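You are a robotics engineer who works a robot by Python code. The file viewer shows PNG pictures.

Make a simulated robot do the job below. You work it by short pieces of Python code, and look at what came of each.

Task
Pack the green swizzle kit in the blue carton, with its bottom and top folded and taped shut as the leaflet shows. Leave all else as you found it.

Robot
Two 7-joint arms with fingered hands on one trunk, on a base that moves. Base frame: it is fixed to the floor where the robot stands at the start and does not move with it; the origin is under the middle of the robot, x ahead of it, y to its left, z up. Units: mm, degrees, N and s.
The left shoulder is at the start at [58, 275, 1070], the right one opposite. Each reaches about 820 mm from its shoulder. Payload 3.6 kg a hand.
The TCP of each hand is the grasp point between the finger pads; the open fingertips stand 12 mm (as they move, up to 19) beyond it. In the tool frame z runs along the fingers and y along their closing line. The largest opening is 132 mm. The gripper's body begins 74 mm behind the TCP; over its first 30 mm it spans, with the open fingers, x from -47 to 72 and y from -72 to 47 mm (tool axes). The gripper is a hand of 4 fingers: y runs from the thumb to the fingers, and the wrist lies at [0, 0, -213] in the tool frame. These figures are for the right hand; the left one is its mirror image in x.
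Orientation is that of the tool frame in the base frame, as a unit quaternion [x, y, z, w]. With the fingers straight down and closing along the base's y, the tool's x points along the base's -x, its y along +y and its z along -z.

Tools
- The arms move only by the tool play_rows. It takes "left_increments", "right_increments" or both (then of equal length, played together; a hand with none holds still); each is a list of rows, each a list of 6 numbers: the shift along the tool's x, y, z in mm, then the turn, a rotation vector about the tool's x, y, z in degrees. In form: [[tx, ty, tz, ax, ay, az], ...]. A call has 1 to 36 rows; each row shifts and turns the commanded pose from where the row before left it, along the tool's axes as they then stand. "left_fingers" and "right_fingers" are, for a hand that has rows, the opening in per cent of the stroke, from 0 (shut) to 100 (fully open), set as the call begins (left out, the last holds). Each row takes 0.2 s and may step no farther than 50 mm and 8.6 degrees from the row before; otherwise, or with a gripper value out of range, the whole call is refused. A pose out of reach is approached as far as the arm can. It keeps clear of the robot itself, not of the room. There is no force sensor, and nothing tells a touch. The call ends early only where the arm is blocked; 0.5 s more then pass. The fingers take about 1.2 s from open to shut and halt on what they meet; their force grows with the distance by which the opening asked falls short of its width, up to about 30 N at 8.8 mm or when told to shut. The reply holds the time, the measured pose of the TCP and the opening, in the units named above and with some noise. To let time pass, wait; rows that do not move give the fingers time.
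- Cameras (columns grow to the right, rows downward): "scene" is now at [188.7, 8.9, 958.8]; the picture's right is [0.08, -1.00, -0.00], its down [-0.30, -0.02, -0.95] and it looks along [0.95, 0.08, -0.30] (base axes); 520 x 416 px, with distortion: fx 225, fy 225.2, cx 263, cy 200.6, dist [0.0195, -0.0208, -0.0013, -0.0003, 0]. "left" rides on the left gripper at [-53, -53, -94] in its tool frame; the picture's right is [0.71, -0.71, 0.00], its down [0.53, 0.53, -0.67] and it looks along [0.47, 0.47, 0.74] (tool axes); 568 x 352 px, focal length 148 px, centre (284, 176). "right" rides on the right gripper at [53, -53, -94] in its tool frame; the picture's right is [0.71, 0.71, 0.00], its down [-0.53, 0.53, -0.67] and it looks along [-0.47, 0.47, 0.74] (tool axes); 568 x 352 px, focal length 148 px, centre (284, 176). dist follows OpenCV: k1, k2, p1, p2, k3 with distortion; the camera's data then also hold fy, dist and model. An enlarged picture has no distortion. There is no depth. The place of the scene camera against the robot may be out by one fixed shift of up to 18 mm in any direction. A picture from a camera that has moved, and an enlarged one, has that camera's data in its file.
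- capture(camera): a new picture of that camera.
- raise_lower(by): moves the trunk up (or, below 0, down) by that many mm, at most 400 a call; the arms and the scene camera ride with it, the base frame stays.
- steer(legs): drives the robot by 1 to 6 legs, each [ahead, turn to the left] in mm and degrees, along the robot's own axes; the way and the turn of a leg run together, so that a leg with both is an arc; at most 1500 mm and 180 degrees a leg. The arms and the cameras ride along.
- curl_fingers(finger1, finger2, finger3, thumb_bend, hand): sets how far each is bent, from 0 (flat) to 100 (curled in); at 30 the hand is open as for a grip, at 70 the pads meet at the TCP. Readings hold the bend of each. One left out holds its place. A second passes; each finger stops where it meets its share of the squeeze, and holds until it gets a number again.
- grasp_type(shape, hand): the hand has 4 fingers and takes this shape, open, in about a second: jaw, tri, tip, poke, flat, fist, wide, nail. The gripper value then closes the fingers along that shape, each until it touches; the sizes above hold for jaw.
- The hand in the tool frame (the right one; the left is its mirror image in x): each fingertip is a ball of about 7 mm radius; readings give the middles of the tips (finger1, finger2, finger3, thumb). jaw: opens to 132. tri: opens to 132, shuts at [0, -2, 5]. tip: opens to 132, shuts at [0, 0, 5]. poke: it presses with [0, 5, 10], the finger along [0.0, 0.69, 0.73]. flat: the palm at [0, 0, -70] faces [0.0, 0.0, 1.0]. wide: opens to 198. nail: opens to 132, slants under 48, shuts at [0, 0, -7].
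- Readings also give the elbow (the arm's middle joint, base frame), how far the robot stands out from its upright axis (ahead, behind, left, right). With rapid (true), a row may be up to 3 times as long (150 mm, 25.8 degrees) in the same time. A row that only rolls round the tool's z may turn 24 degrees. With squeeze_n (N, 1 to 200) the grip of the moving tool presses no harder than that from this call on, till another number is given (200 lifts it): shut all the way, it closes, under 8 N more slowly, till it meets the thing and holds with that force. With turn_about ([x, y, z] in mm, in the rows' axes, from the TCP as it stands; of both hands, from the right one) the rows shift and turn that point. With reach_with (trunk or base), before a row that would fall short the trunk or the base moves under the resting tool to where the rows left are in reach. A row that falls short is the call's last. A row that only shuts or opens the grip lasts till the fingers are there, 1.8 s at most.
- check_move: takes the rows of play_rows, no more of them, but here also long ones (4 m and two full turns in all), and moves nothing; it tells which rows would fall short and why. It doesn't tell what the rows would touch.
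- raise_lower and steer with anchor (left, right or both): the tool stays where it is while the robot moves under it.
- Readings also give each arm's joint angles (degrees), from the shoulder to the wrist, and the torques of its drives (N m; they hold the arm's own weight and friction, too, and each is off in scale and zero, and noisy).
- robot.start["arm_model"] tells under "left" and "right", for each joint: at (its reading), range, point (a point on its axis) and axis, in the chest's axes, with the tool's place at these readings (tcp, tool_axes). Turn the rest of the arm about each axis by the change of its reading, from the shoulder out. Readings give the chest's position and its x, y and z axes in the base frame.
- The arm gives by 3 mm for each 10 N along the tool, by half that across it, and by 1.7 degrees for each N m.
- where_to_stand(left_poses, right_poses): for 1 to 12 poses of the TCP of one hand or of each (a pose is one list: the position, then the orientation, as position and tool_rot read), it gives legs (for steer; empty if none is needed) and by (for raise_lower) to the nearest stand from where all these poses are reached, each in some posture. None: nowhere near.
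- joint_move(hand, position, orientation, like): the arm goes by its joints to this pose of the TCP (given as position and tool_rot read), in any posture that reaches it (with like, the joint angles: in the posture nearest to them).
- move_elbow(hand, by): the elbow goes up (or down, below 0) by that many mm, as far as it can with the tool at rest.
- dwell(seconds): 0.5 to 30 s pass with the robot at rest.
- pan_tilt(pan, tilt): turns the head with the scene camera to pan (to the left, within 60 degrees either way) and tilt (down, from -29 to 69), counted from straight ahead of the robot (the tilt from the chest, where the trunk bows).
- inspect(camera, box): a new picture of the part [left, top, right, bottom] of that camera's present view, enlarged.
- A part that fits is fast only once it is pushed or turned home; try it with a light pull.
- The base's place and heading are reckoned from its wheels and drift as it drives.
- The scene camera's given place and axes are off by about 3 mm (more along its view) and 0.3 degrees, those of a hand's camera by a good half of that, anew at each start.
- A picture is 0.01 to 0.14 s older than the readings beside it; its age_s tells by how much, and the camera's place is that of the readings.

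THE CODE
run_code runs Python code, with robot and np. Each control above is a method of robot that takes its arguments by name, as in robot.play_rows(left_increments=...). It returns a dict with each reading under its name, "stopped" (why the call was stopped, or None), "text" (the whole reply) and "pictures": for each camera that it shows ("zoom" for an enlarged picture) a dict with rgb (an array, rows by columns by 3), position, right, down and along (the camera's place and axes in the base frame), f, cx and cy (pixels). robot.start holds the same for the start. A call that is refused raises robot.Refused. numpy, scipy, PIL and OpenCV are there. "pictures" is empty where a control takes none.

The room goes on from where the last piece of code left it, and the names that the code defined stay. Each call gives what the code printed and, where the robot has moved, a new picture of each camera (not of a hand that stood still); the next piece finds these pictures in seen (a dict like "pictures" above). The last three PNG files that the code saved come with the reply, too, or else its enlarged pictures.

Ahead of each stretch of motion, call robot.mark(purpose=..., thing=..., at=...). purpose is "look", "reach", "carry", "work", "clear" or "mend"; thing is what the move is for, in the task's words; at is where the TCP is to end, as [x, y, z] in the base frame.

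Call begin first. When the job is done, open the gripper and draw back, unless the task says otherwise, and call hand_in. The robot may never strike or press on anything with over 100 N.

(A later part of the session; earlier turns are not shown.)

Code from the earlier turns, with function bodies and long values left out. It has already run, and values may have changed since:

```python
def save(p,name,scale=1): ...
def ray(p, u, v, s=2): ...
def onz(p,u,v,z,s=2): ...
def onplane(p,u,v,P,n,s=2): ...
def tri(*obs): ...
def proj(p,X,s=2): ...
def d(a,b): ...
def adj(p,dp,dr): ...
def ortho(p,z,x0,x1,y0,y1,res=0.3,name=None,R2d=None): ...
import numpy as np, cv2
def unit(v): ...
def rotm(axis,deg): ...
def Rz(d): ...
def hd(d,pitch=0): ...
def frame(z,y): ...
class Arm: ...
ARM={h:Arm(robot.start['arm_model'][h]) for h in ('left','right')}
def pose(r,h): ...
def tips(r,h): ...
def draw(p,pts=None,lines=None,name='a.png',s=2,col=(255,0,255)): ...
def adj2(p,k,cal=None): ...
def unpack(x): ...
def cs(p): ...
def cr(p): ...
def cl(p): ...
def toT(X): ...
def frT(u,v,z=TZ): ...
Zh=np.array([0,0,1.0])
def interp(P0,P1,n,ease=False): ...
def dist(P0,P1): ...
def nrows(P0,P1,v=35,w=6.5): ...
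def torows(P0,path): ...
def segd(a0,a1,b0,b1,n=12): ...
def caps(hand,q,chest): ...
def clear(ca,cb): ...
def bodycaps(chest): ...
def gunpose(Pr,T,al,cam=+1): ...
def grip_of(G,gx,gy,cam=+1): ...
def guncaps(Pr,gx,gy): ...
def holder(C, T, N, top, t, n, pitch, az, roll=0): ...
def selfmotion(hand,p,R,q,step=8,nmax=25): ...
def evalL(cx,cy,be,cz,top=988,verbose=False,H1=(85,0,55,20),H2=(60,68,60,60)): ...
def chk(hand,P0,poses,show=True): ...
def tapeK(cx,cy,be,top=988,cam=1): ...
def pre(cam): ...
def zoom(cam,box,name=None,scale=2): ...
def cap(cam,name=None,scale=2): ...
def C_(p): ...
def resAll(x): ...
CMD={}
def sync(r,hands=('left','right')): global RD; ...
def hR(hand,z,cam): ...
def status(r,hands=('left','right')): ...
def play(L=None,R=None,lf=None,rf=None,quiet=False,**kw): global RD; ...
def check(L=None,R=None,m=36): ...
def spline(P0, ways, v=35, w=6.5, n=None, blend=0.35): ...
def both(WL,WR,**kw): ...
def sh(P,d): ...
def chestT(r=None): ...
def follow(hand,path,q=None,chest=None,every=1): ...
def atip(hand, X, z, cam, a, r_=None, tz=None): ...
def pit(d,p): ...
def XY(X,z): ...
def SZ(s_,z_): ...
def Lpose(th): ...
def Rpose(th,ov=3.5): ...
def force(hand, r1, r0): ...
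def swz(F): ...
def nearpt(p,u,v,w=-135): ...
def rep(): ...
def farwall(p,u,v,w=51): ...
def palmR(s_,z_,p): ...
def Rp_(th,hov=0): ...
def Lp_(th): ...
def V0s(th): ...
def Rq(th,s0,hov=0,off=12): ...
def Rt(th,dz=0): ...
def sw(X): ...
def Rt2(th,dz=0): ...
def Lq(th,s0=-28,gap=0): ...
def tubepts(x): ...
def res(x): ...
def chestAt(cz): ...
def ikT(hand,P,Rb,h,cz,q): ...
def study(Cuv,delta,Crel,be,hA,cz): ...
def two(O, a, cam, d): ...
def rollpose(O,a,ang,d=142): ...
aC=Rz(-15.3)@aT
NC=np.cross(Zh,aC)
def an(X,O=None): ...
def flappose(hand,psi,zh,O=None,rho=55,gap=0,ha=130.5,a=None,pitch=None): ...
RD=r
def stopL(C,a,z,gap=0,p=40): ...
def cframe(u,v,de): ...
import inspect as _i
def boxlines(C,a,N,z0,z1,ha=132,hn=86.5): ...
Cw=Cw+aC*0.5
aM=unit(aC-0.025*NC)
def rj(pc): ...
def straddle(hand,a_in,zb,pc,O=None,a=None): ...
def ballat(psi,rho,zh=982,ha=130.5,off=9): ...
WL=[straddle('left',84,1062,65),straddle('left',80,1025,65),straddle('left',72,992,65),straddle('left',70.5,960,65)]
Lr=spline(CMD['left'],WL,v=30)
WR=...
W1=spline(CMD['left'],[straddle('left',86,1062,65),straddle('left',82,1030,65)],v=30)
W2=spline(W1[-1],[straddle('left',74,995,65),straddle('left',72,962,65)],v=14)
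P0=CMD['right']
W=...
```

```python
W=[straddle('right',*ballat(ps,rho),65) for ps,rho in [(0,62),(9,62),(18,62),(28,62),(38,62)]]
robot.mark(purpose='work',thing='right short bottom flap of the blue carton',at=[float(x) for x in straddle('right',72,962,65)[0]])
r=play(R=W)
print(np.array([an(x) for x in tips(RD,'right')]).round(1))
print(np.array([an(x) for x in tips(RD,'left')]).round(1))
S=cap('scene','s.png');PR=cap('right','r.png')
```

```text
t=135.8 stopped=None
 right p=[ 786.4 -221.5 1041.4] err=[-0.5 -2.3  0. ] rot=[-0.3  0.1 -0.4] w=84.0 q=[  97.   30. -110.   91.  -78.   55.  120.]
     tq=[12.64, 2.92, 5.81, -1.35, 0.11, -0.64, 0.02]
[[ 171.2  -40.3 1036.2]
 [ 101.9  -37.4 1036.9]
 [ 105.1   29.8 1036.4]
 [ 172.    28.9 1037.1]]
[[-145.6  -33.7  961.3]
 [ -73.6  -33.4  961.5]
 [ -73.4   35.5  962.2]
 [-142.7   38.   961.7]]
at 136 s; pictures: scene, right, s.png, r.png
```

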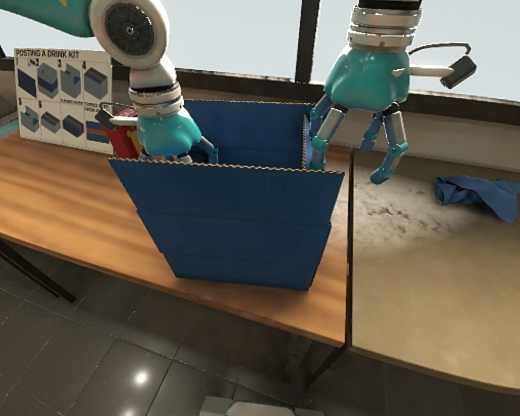

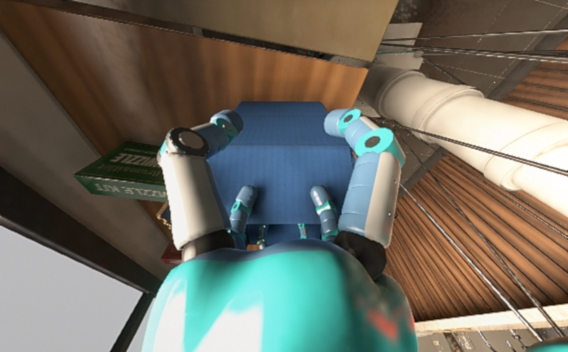

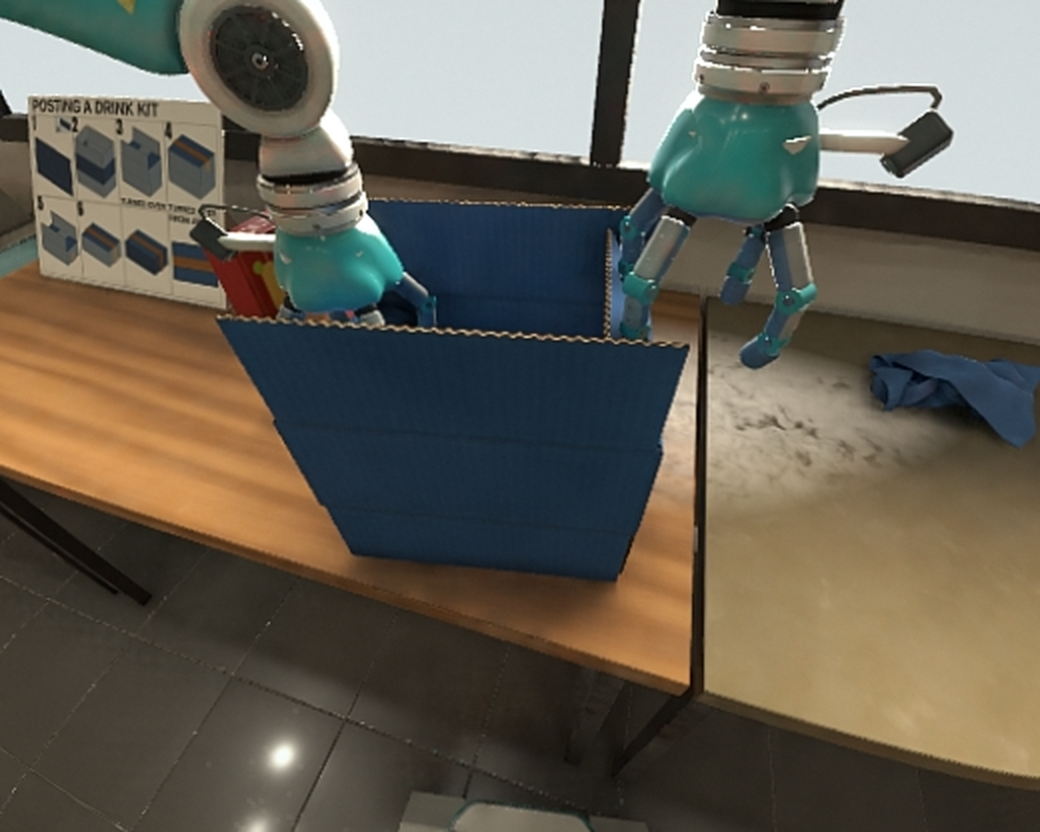

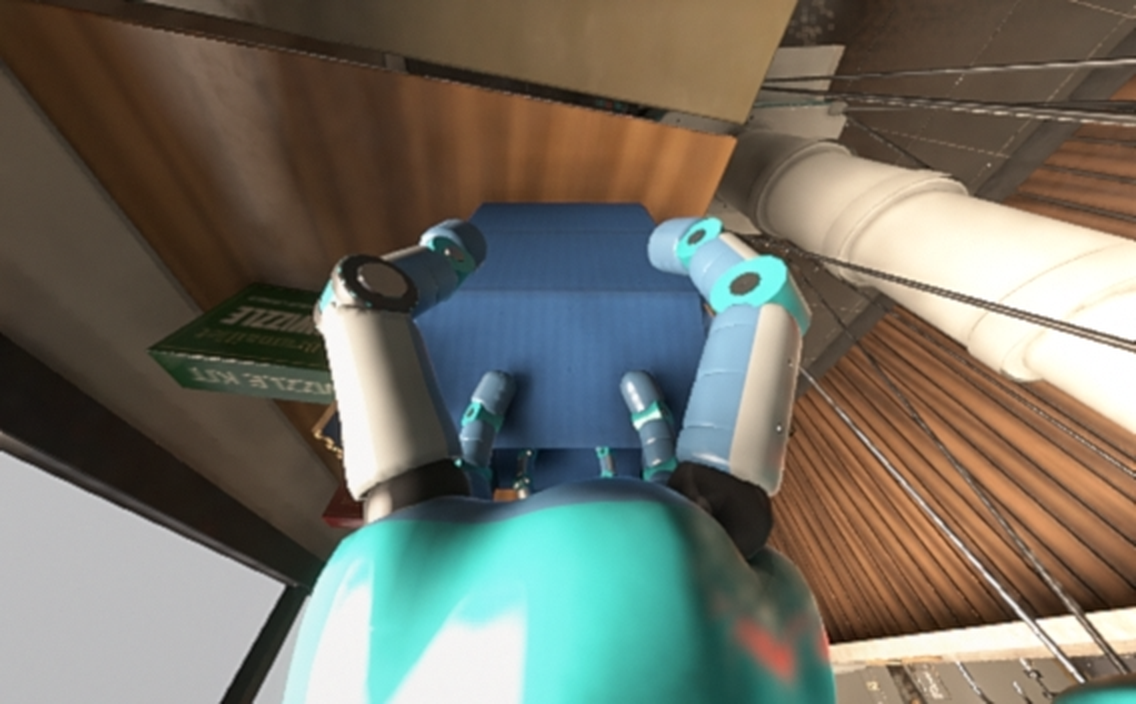

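```python
Cw=Cw-aC*3
W=[straddle('right',*ballat(ps,rho),65) for ps,rho in [(50,62),(62,62),(74,61),(86,60)]]+[straddle('right',71.5,980,65),straddle('right',72,962,65)]
r=play(R=W)
print(np.array([an(x) for x in tips(RD,'right')]).round(1))
print(np.array([an(x) for x in tips(RD,'left')]).round(1))
S=cap('scene','s.png');PR=cap('right','r.png');PL=cap('left','l.png')
```

```text
t=137.5 stopped=None
 right p=[ 774.  -190.9  969.1] err=[-0.1  0.7  2.1] rot=[ 0.1  0.3 -0.3] w=87.5 q=[  89.   19. -111.   78.  -81.   52.  120.]
     tq=[11.79, 5.15, 3.08, -1.45, -0.2, 0.07, 0.04]
[[141.3 -37.9 963.6]
 [ 70.4 -36.8 963.9]
 [ 71.1  35.6 963.8]
 [142.   31.3 964.5]]
[[-140.   -30.8  961.6]
 [ -69.9  -33.6  961.8]
 [ -67.8   37.8  961.8]
 [-137.3   36.6  962.5]]
at 137 s; pictures: scene, right, s.png, r.png, l.png
```

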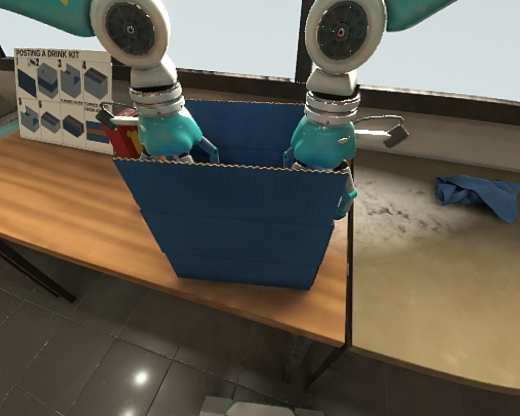

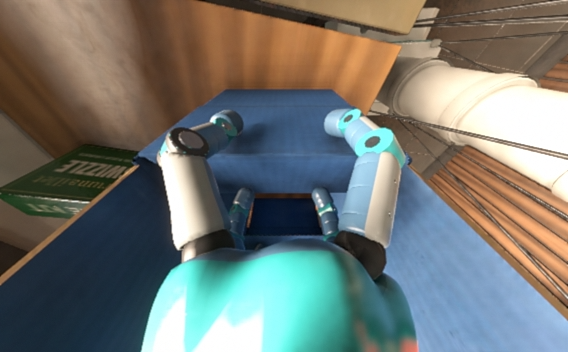

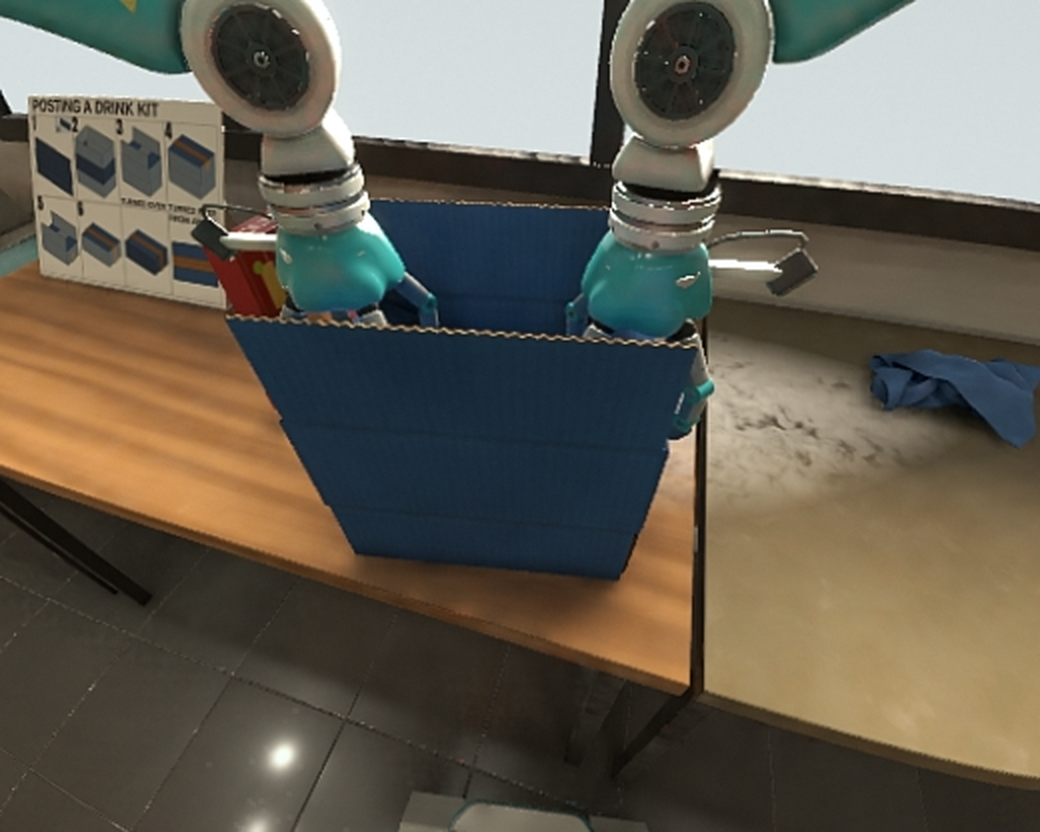

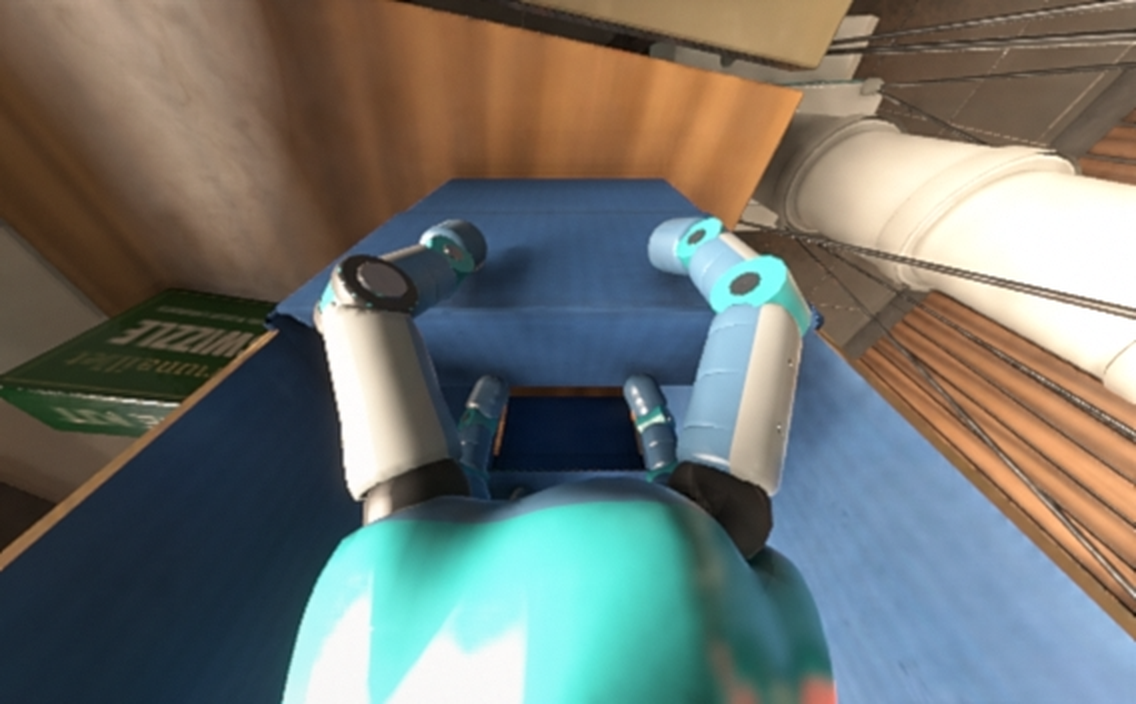

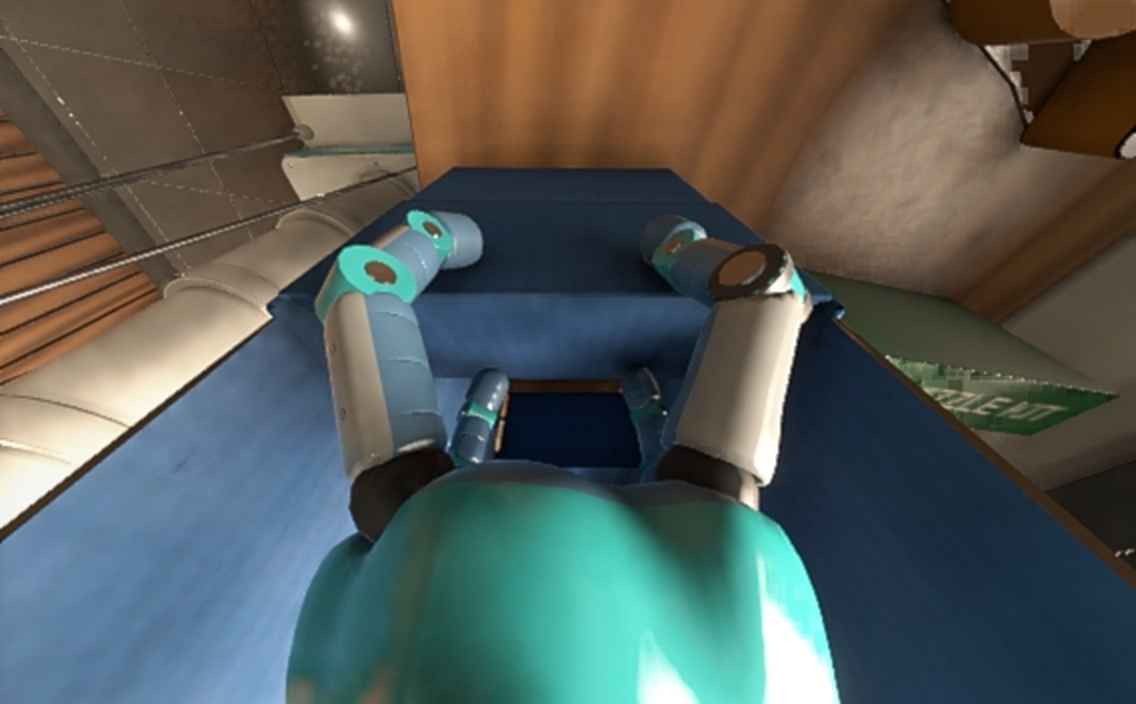

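```python
Cw=Cw+aC*1.0
robot.mark(purpose='work',thing='short bottom flaps of the blue carton',at=[float(x) for x in straddle('right',96,931,40)[0]])
W={h:interp(CMD[h],straddle(h,80,945,65),2) for h in ['left','right']}
r=play(L=W['left'],R=W['right'])
W={h:interp(CMD[h],straddle(h,95,932,40),2) for h in ['left','right']}
r=play(L=W['left'],R=W['right'],lf=40,rf=40)
print(np.array([an(x) for x in tips(RD,'right')]).round(1))
print(np.array([an(x) for x in tips(RD,'left')]).round(1))
S=cap('scene','s.png');PR=cap('right','r.png');PL=cap('left','l.png')
```

```text
t=138.4 stopped=None
 left p=[681.4   8.6 950.9] err=[-0.1 -1.1  0.9] rot=[-0.2 -0.5  0.1] w=84.9 q=[ 74.  38. -98.  88. -98.  59. 111.]
     tq=[13.05, 6.04, 2.8, 0.15, -0.23, 0.46, 0.15]
 right p=[ 777.7 -199.3  951.6] err=[-0.2  0.5  1.6] rot=[-0.   0.4 -0.4] w=86.6 q=[  87.   19. -112.   77.  -82.   51.  119.]
     tq=[11.91, 5.32, 2.77, -1.58, -0.16, 0.23, 0.03]
t=139.3 stopped=None
 left p=[680.7  11.6 937.1] err=[ 0.6 -1.1  0.1] rot=[-0.2 -0.3  0.1] w=63.1 q=[ 73.  37. -99.  86. -99.  58. 110.]
     tq=[13.8, 6.26, 2.81, 0.1, -0.21, 0.5, 0.03]
 right p=[ 778.4 -202.7  938.4] err=[-0.9  0.1  1.4] rot=[-0.1 -0.1 -0.2] w=64.7 q=[  86.   18. -113.   76.  -83.   50.  119.]
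     tq=[12.03, 6.2, 2.45, -1.28, -0.16, 0.43, 0.05]
[[142.  -29.5 933.1]
 [ 88.3 -32.7 933.5]
 [ 90.4  26.5 933.5]
 [144.3  21.2 934.7]]
[[-142.1  -20.   932.4]
 [ -90.5  -24.9  931.5]
 [ -88.3   30.9  932.5]
 [-142.7   29.9  932.9]]
at 140 s; pictures: scene, right, left, s.png, r.png, l.png
```

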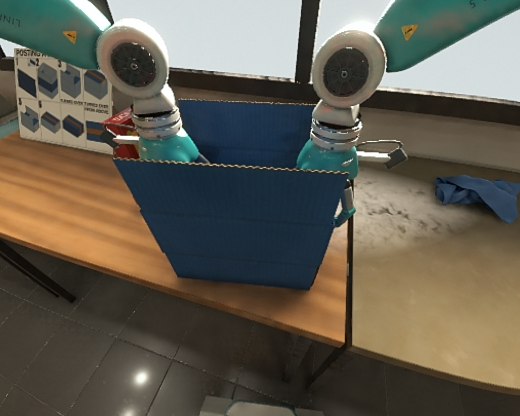

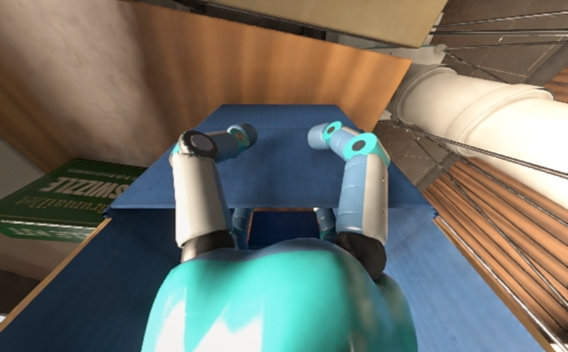

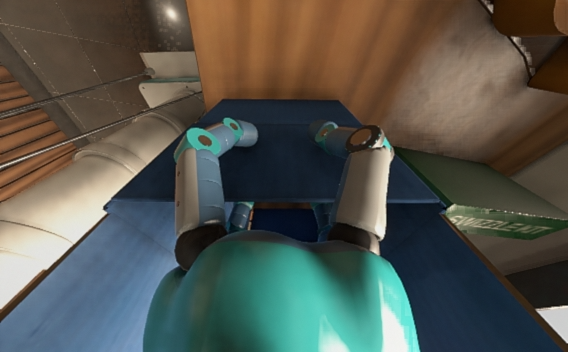

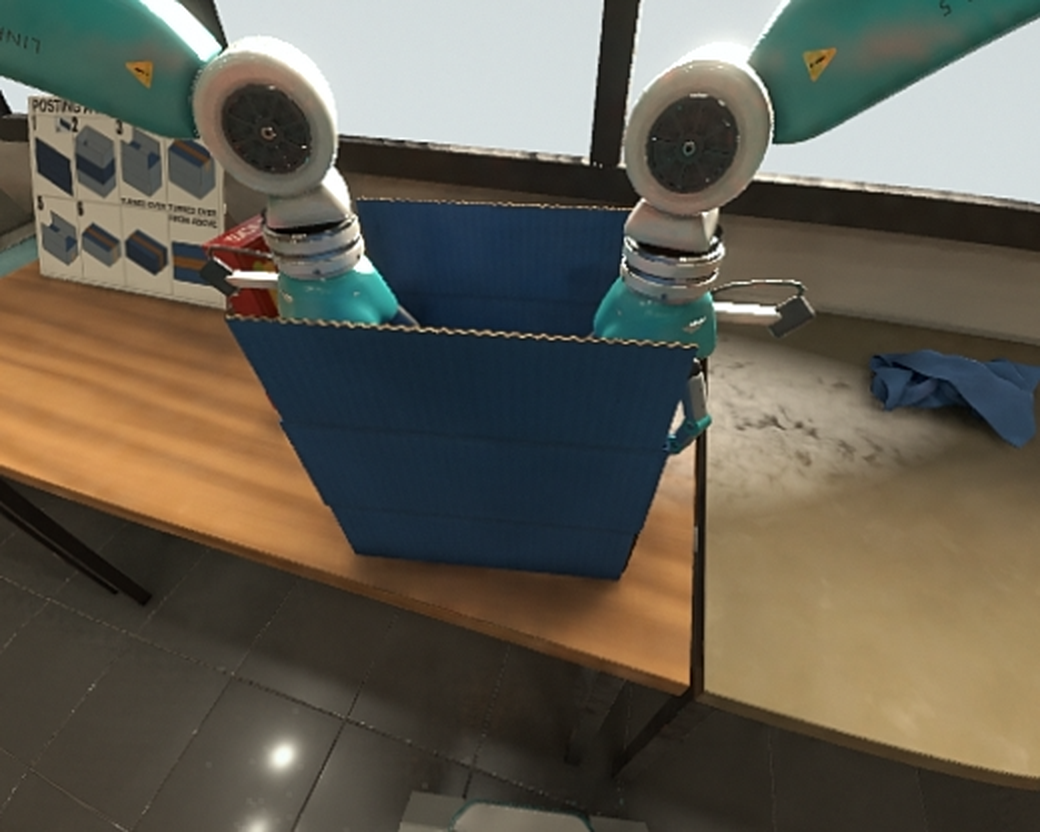

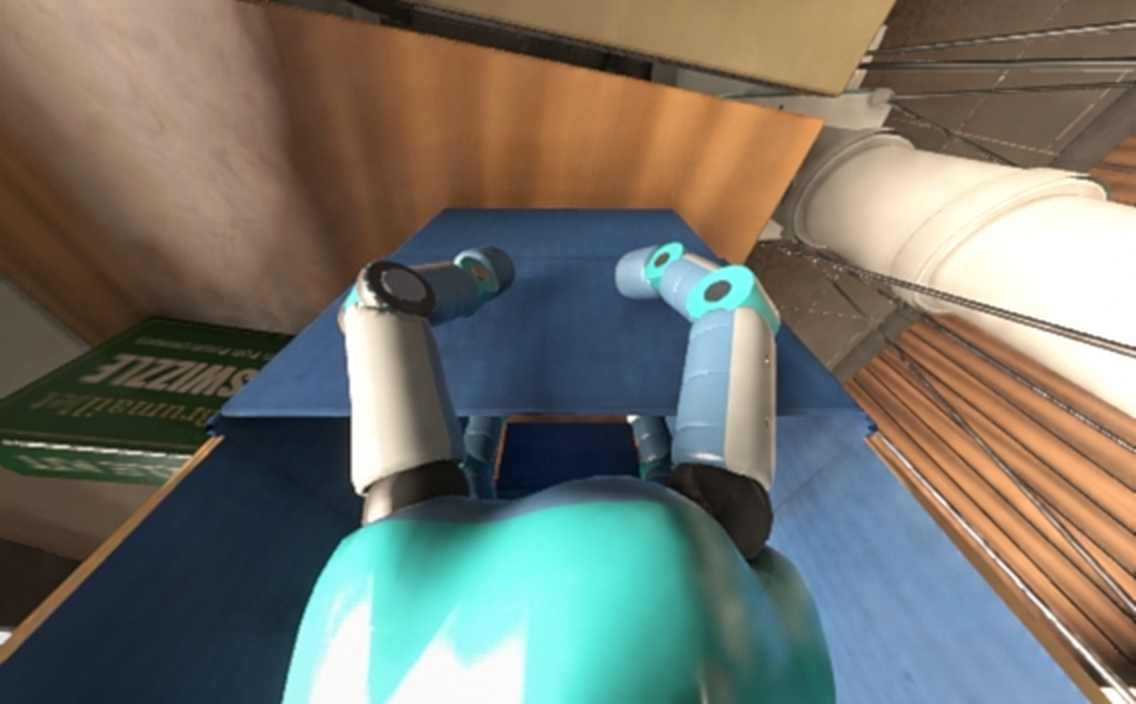

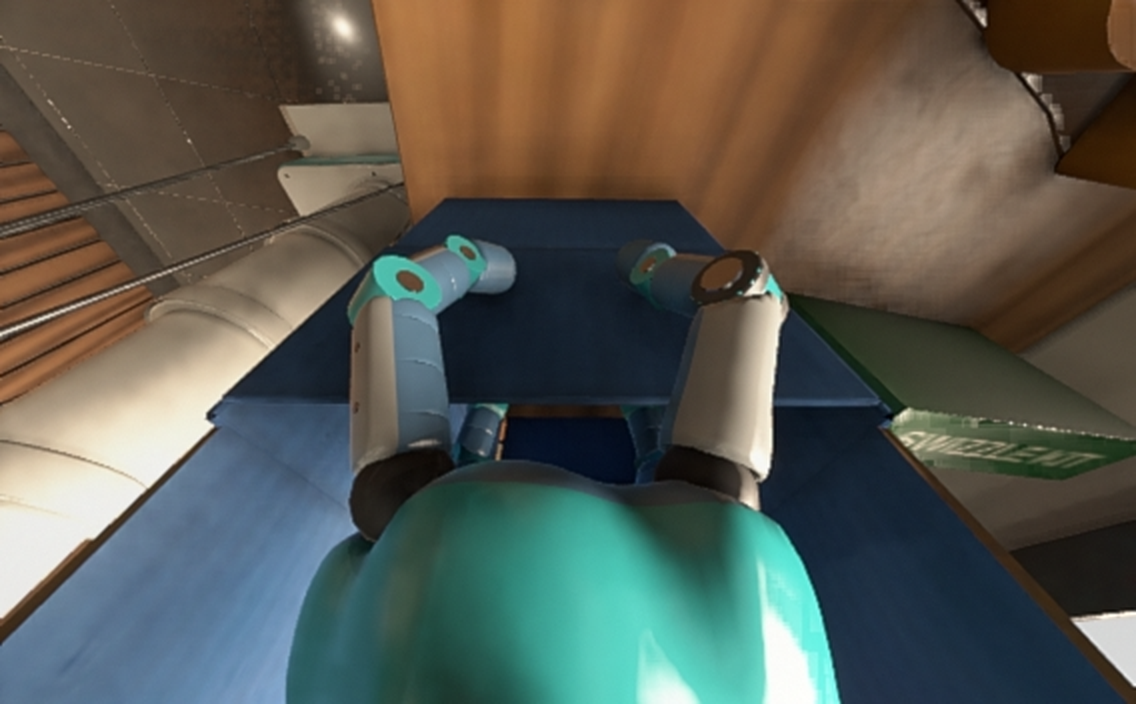

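```python
r=robot.capture(camera='scene')
print(r['text'][:900])
def psi_of(h,r):
    T=np.array([an(x) for x in tips(r,h)]); T=T[np.argsort(abs(T[:,0]))]
    inn=T[:2].mean(0); out=T[2:].mean(0)
    da=130.5-abs(inn[0]); dz=982-inn[2]
    return 180-np.degrees(np.arctan2(da,dz))+np.degrees(np.arcsin(9/np.hypot(da,dz))),inn.round(1),out.round(1)
if 'left_fingertips' in r:
    for h in ['left','right']: print(psi_of(h,r))
```

```text
taken
at 142 s; pictures: none, as the robot has not moved
```

```python
W={h:interp(CMD[h],straddle(h,101,930,33),2) for h in ['left','right']}
r=play(L=W['left'],R=W['right'],lf=33,rf=33)
for h in ['left','right']: print(psi_of(h,RD))
```

```text
t=145.3 stopped=None
 left p=[680.2  13.9 935. ] err=[ 1.2 -1.3  0. ] rot=[-0.2 -0.3  0.3] w=63.1 q=[ 72.  38. -99.  86. -99.  58. 110.]
     tq=[14.4, 6.93, 2.91, 0.25, -0.3, 0.47, 0.16]
 right p=[ 780.6 -206.5  934.7] err=[ 0.1 -1.2 -0.3] rot=[-0.2  0.  -0.2] w=63.0 q=[  85.   19. -114.   76.  -83.   50.  119.]
     tq=[12.16, 7.1, 2.75, -0.89, -0.05, 0.42, -0.01]
(np.float64(151.38288228547228), array([-91.8,   2.9, 929.8]), array([-144.7,    5.5,  930.5]))
(np.float64(154.2239945367607), array([ 95.4,  -3. , 930. ]), array([147.4,  -2.9, 930.8]))
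at 145 s; pictures: scene, right
```

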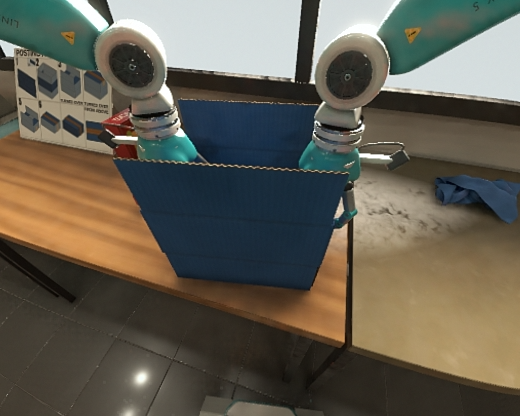

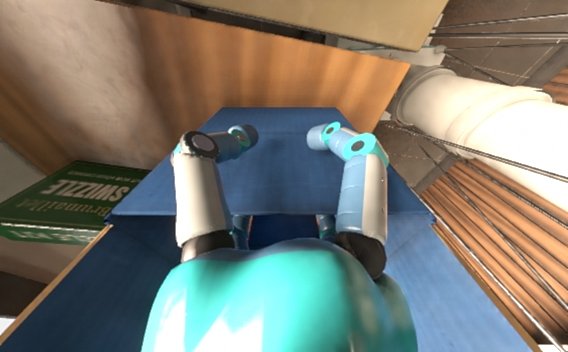

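```python
import dis
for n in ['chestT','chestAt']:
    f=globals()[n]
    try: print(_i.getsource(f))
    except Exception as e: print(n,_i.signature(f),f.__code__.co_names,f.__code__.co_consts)
q=RD['right_joint angles'] if 'right_joint angles' in RD else None
print([k for k in RD.keys()])
print(ARM['right'].fk(np.array(q)))
ch=chestT(RD); print(ch)
print(caps('right',np.array(q),ch)); print(bodycaps(ch))
print(clear(caps('right',np.array(q),ch),bodycaps(ch)))
print(follow('right',[CMD['right']]))
print(chestAt(1130),chestAt(1380))
```

```text
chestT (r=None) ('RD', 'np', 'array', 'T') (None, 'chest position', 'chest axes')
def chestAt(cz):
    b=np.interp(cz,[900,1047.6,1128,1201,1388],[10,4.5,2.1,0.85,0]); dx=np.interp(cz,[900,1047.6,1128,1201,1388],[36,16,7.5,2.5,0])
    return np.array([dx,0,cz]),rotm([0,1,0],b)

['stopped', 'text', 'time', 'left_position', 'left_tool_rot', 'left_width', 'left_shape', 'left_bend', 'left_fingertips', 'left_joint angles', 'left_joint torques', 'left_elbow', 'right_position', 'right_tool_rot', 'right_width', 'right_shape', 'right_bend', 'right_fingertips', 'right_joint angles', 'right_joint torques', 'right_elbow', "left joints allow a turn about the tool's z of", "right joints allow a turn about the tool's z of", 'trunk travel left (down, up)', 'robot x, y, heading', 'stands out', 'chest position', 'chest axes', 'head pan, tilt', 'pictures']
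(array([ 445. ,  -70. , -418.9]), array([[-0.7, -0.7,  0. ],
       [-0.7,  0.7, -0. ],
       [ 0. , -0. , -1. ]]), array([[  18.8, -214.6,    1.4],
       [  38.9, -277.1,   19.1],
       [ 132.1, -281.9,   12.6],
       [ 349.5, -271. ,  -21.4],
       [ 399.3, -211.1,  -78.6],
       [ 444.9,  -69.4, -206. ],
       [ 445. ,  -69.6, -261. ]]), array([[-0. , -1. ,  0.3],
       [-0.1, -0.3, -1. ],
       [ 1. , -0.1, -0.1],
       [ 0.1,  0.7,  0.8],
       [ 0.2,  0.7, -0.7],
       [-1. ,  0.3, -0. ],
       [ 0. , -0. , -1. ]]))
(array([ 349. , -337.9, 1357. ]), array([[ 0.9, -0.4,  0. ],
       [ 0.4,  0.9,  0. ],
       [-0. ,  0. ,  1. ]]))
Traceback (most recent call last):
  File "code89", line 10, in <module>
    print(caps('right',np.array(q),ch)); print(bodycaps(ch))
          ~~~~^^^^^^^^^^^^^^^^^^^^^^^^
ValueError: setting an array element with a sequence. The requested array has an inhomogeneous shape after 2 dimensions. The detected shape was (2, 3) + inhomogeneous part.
at 145 s; pictures: none, as the robot has not moved
```

```python
W={h:spline(CMD[h],[straddle(h,82,945,60),straddle(h,76,965,60),straddle(h,76,1000,60)],v=16)for h in ['left','right']}
for h in W: W[h]=W[h]+interp(W[h][-1],straddle(h,76,1125,60),4)
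robot.mark(purpose='clear',thing='short bottom flaps of the blue carton',at=[float(x) for x in W['right'][-1][0]])
r=play(L=W['left'],R=W['right'],lf=60,rf=60)
S=cap('scene','s.png');PR=cap('right','r.png');PL=cap('left','l.png')
```

```text
t=147.7 stopped=None
 left p=[ 683.2    6.7 1130.5] err=[-1.   2.8  0.5] rot=[-0.1 -0.3  0.1] w=79.4 q=[ 90.  49. -90. 101. -84.  74. 112.]
     tq=[14.98, 4.73, 4.69, -0.54, -0.02, 0.15, 0.08]
 right p=[ 773.  -196.1 1130.5] err=[-2.3 -2.1  0.5] rot=[-0.3 -0.  -0.2] w=79.2 q=[ 104.   31. -103.   91.  -71.   64.  120.]
     tq=[12.58, 5.84, 4.44, -2.16, -0.01, 0.1, -0.01]
at 148 s; pictures: scene, right, left, s.png, r.png, l.png
```

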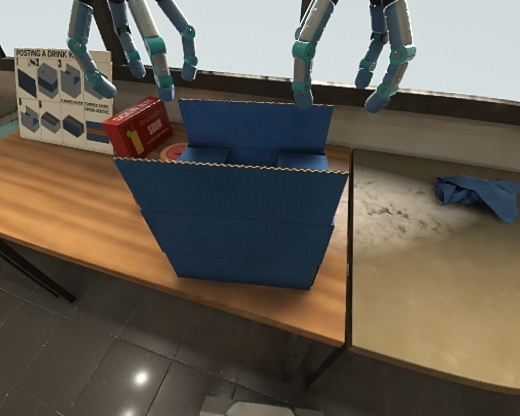

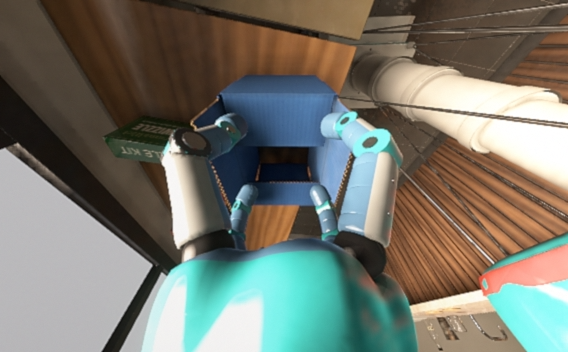

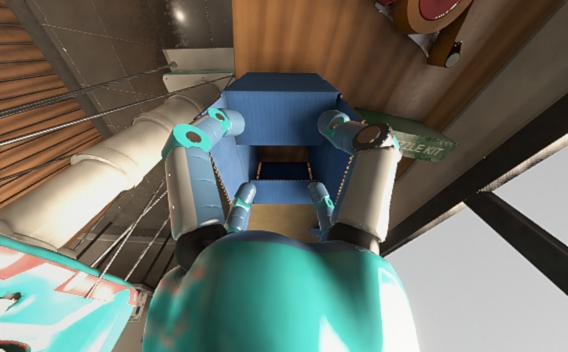

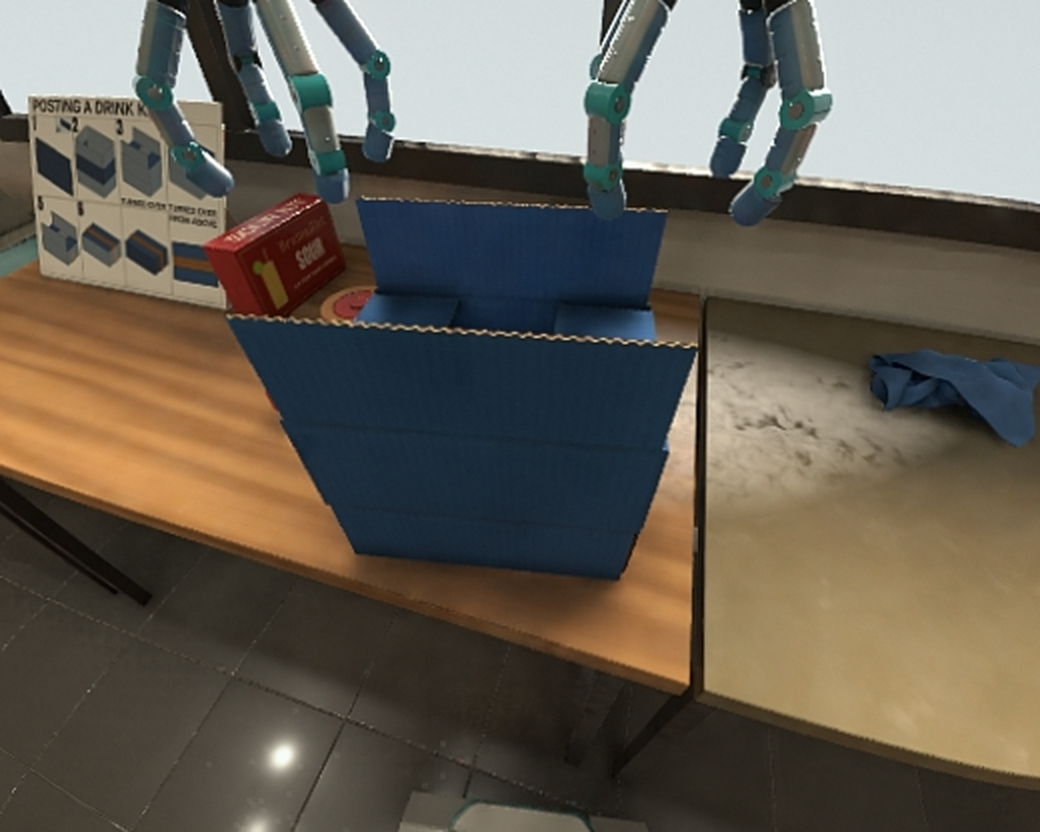

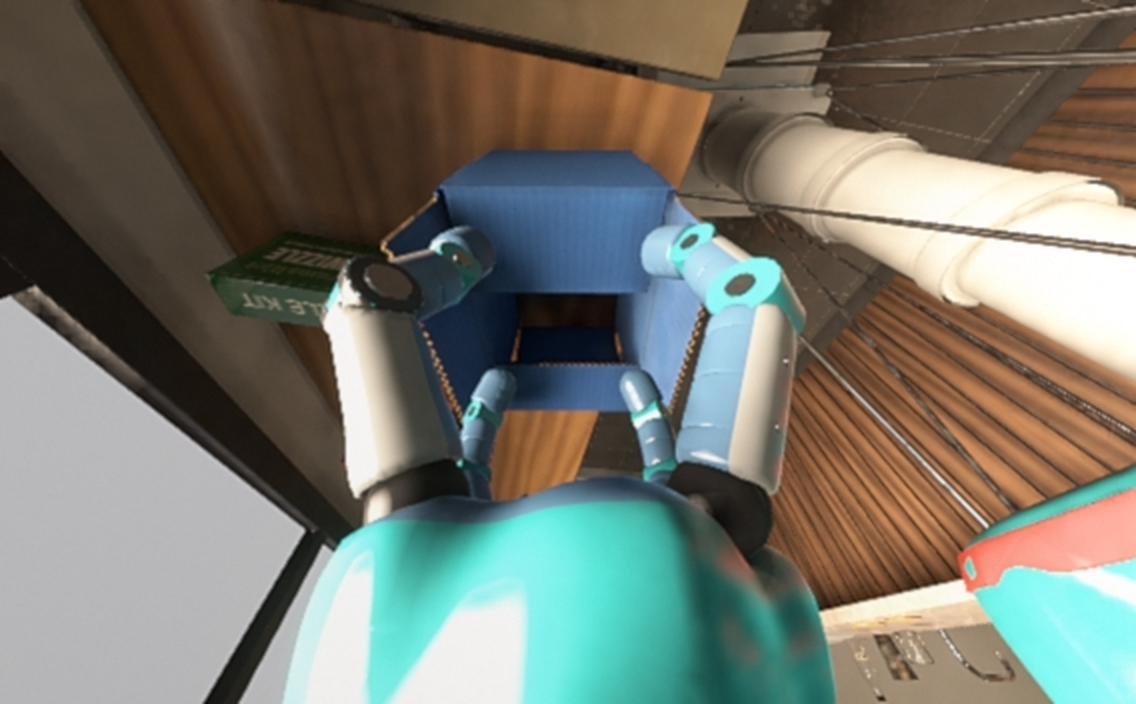

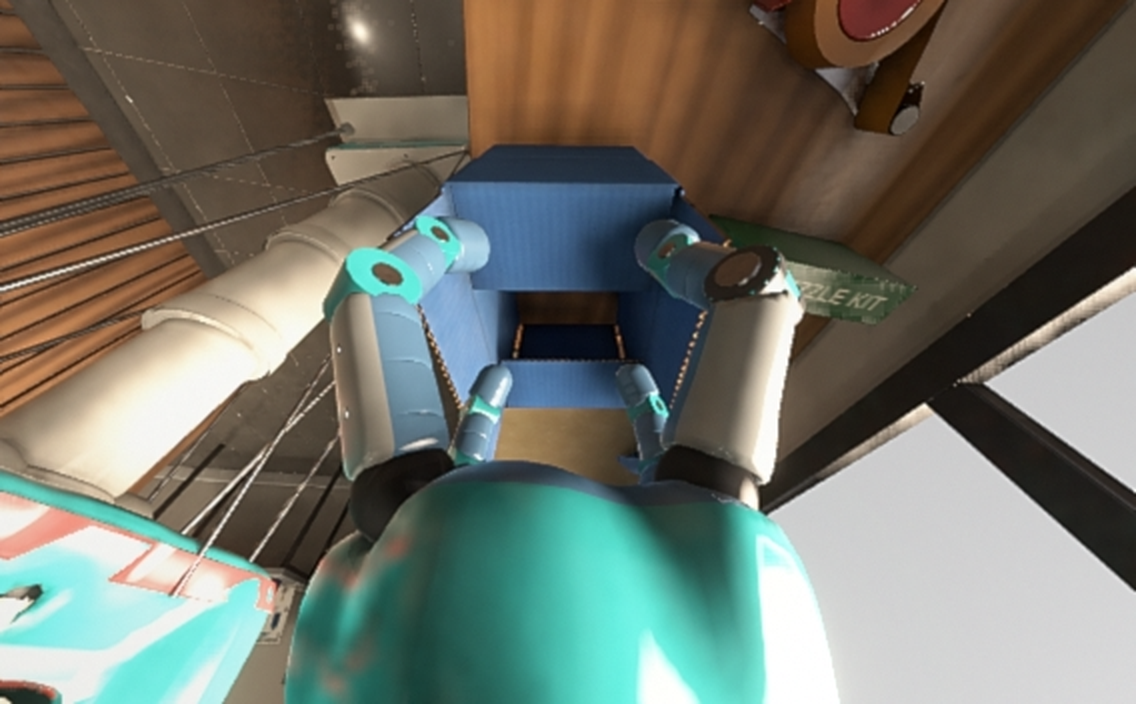

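```python
Z=zoom('scene',[160,90,350,200],'z.png')
Z2=zoom('right',[190,70,380,215],'z2.png')
Z3=zoom('left',[190,70,380,215],'z3.png')
print(Z['rgb'].shape,Z2['rgb'].shape)
```

```text
(417, 520, 3) (352, 568, 3)
at 148 s; pictures: z.png, z2.png, z3.png
```

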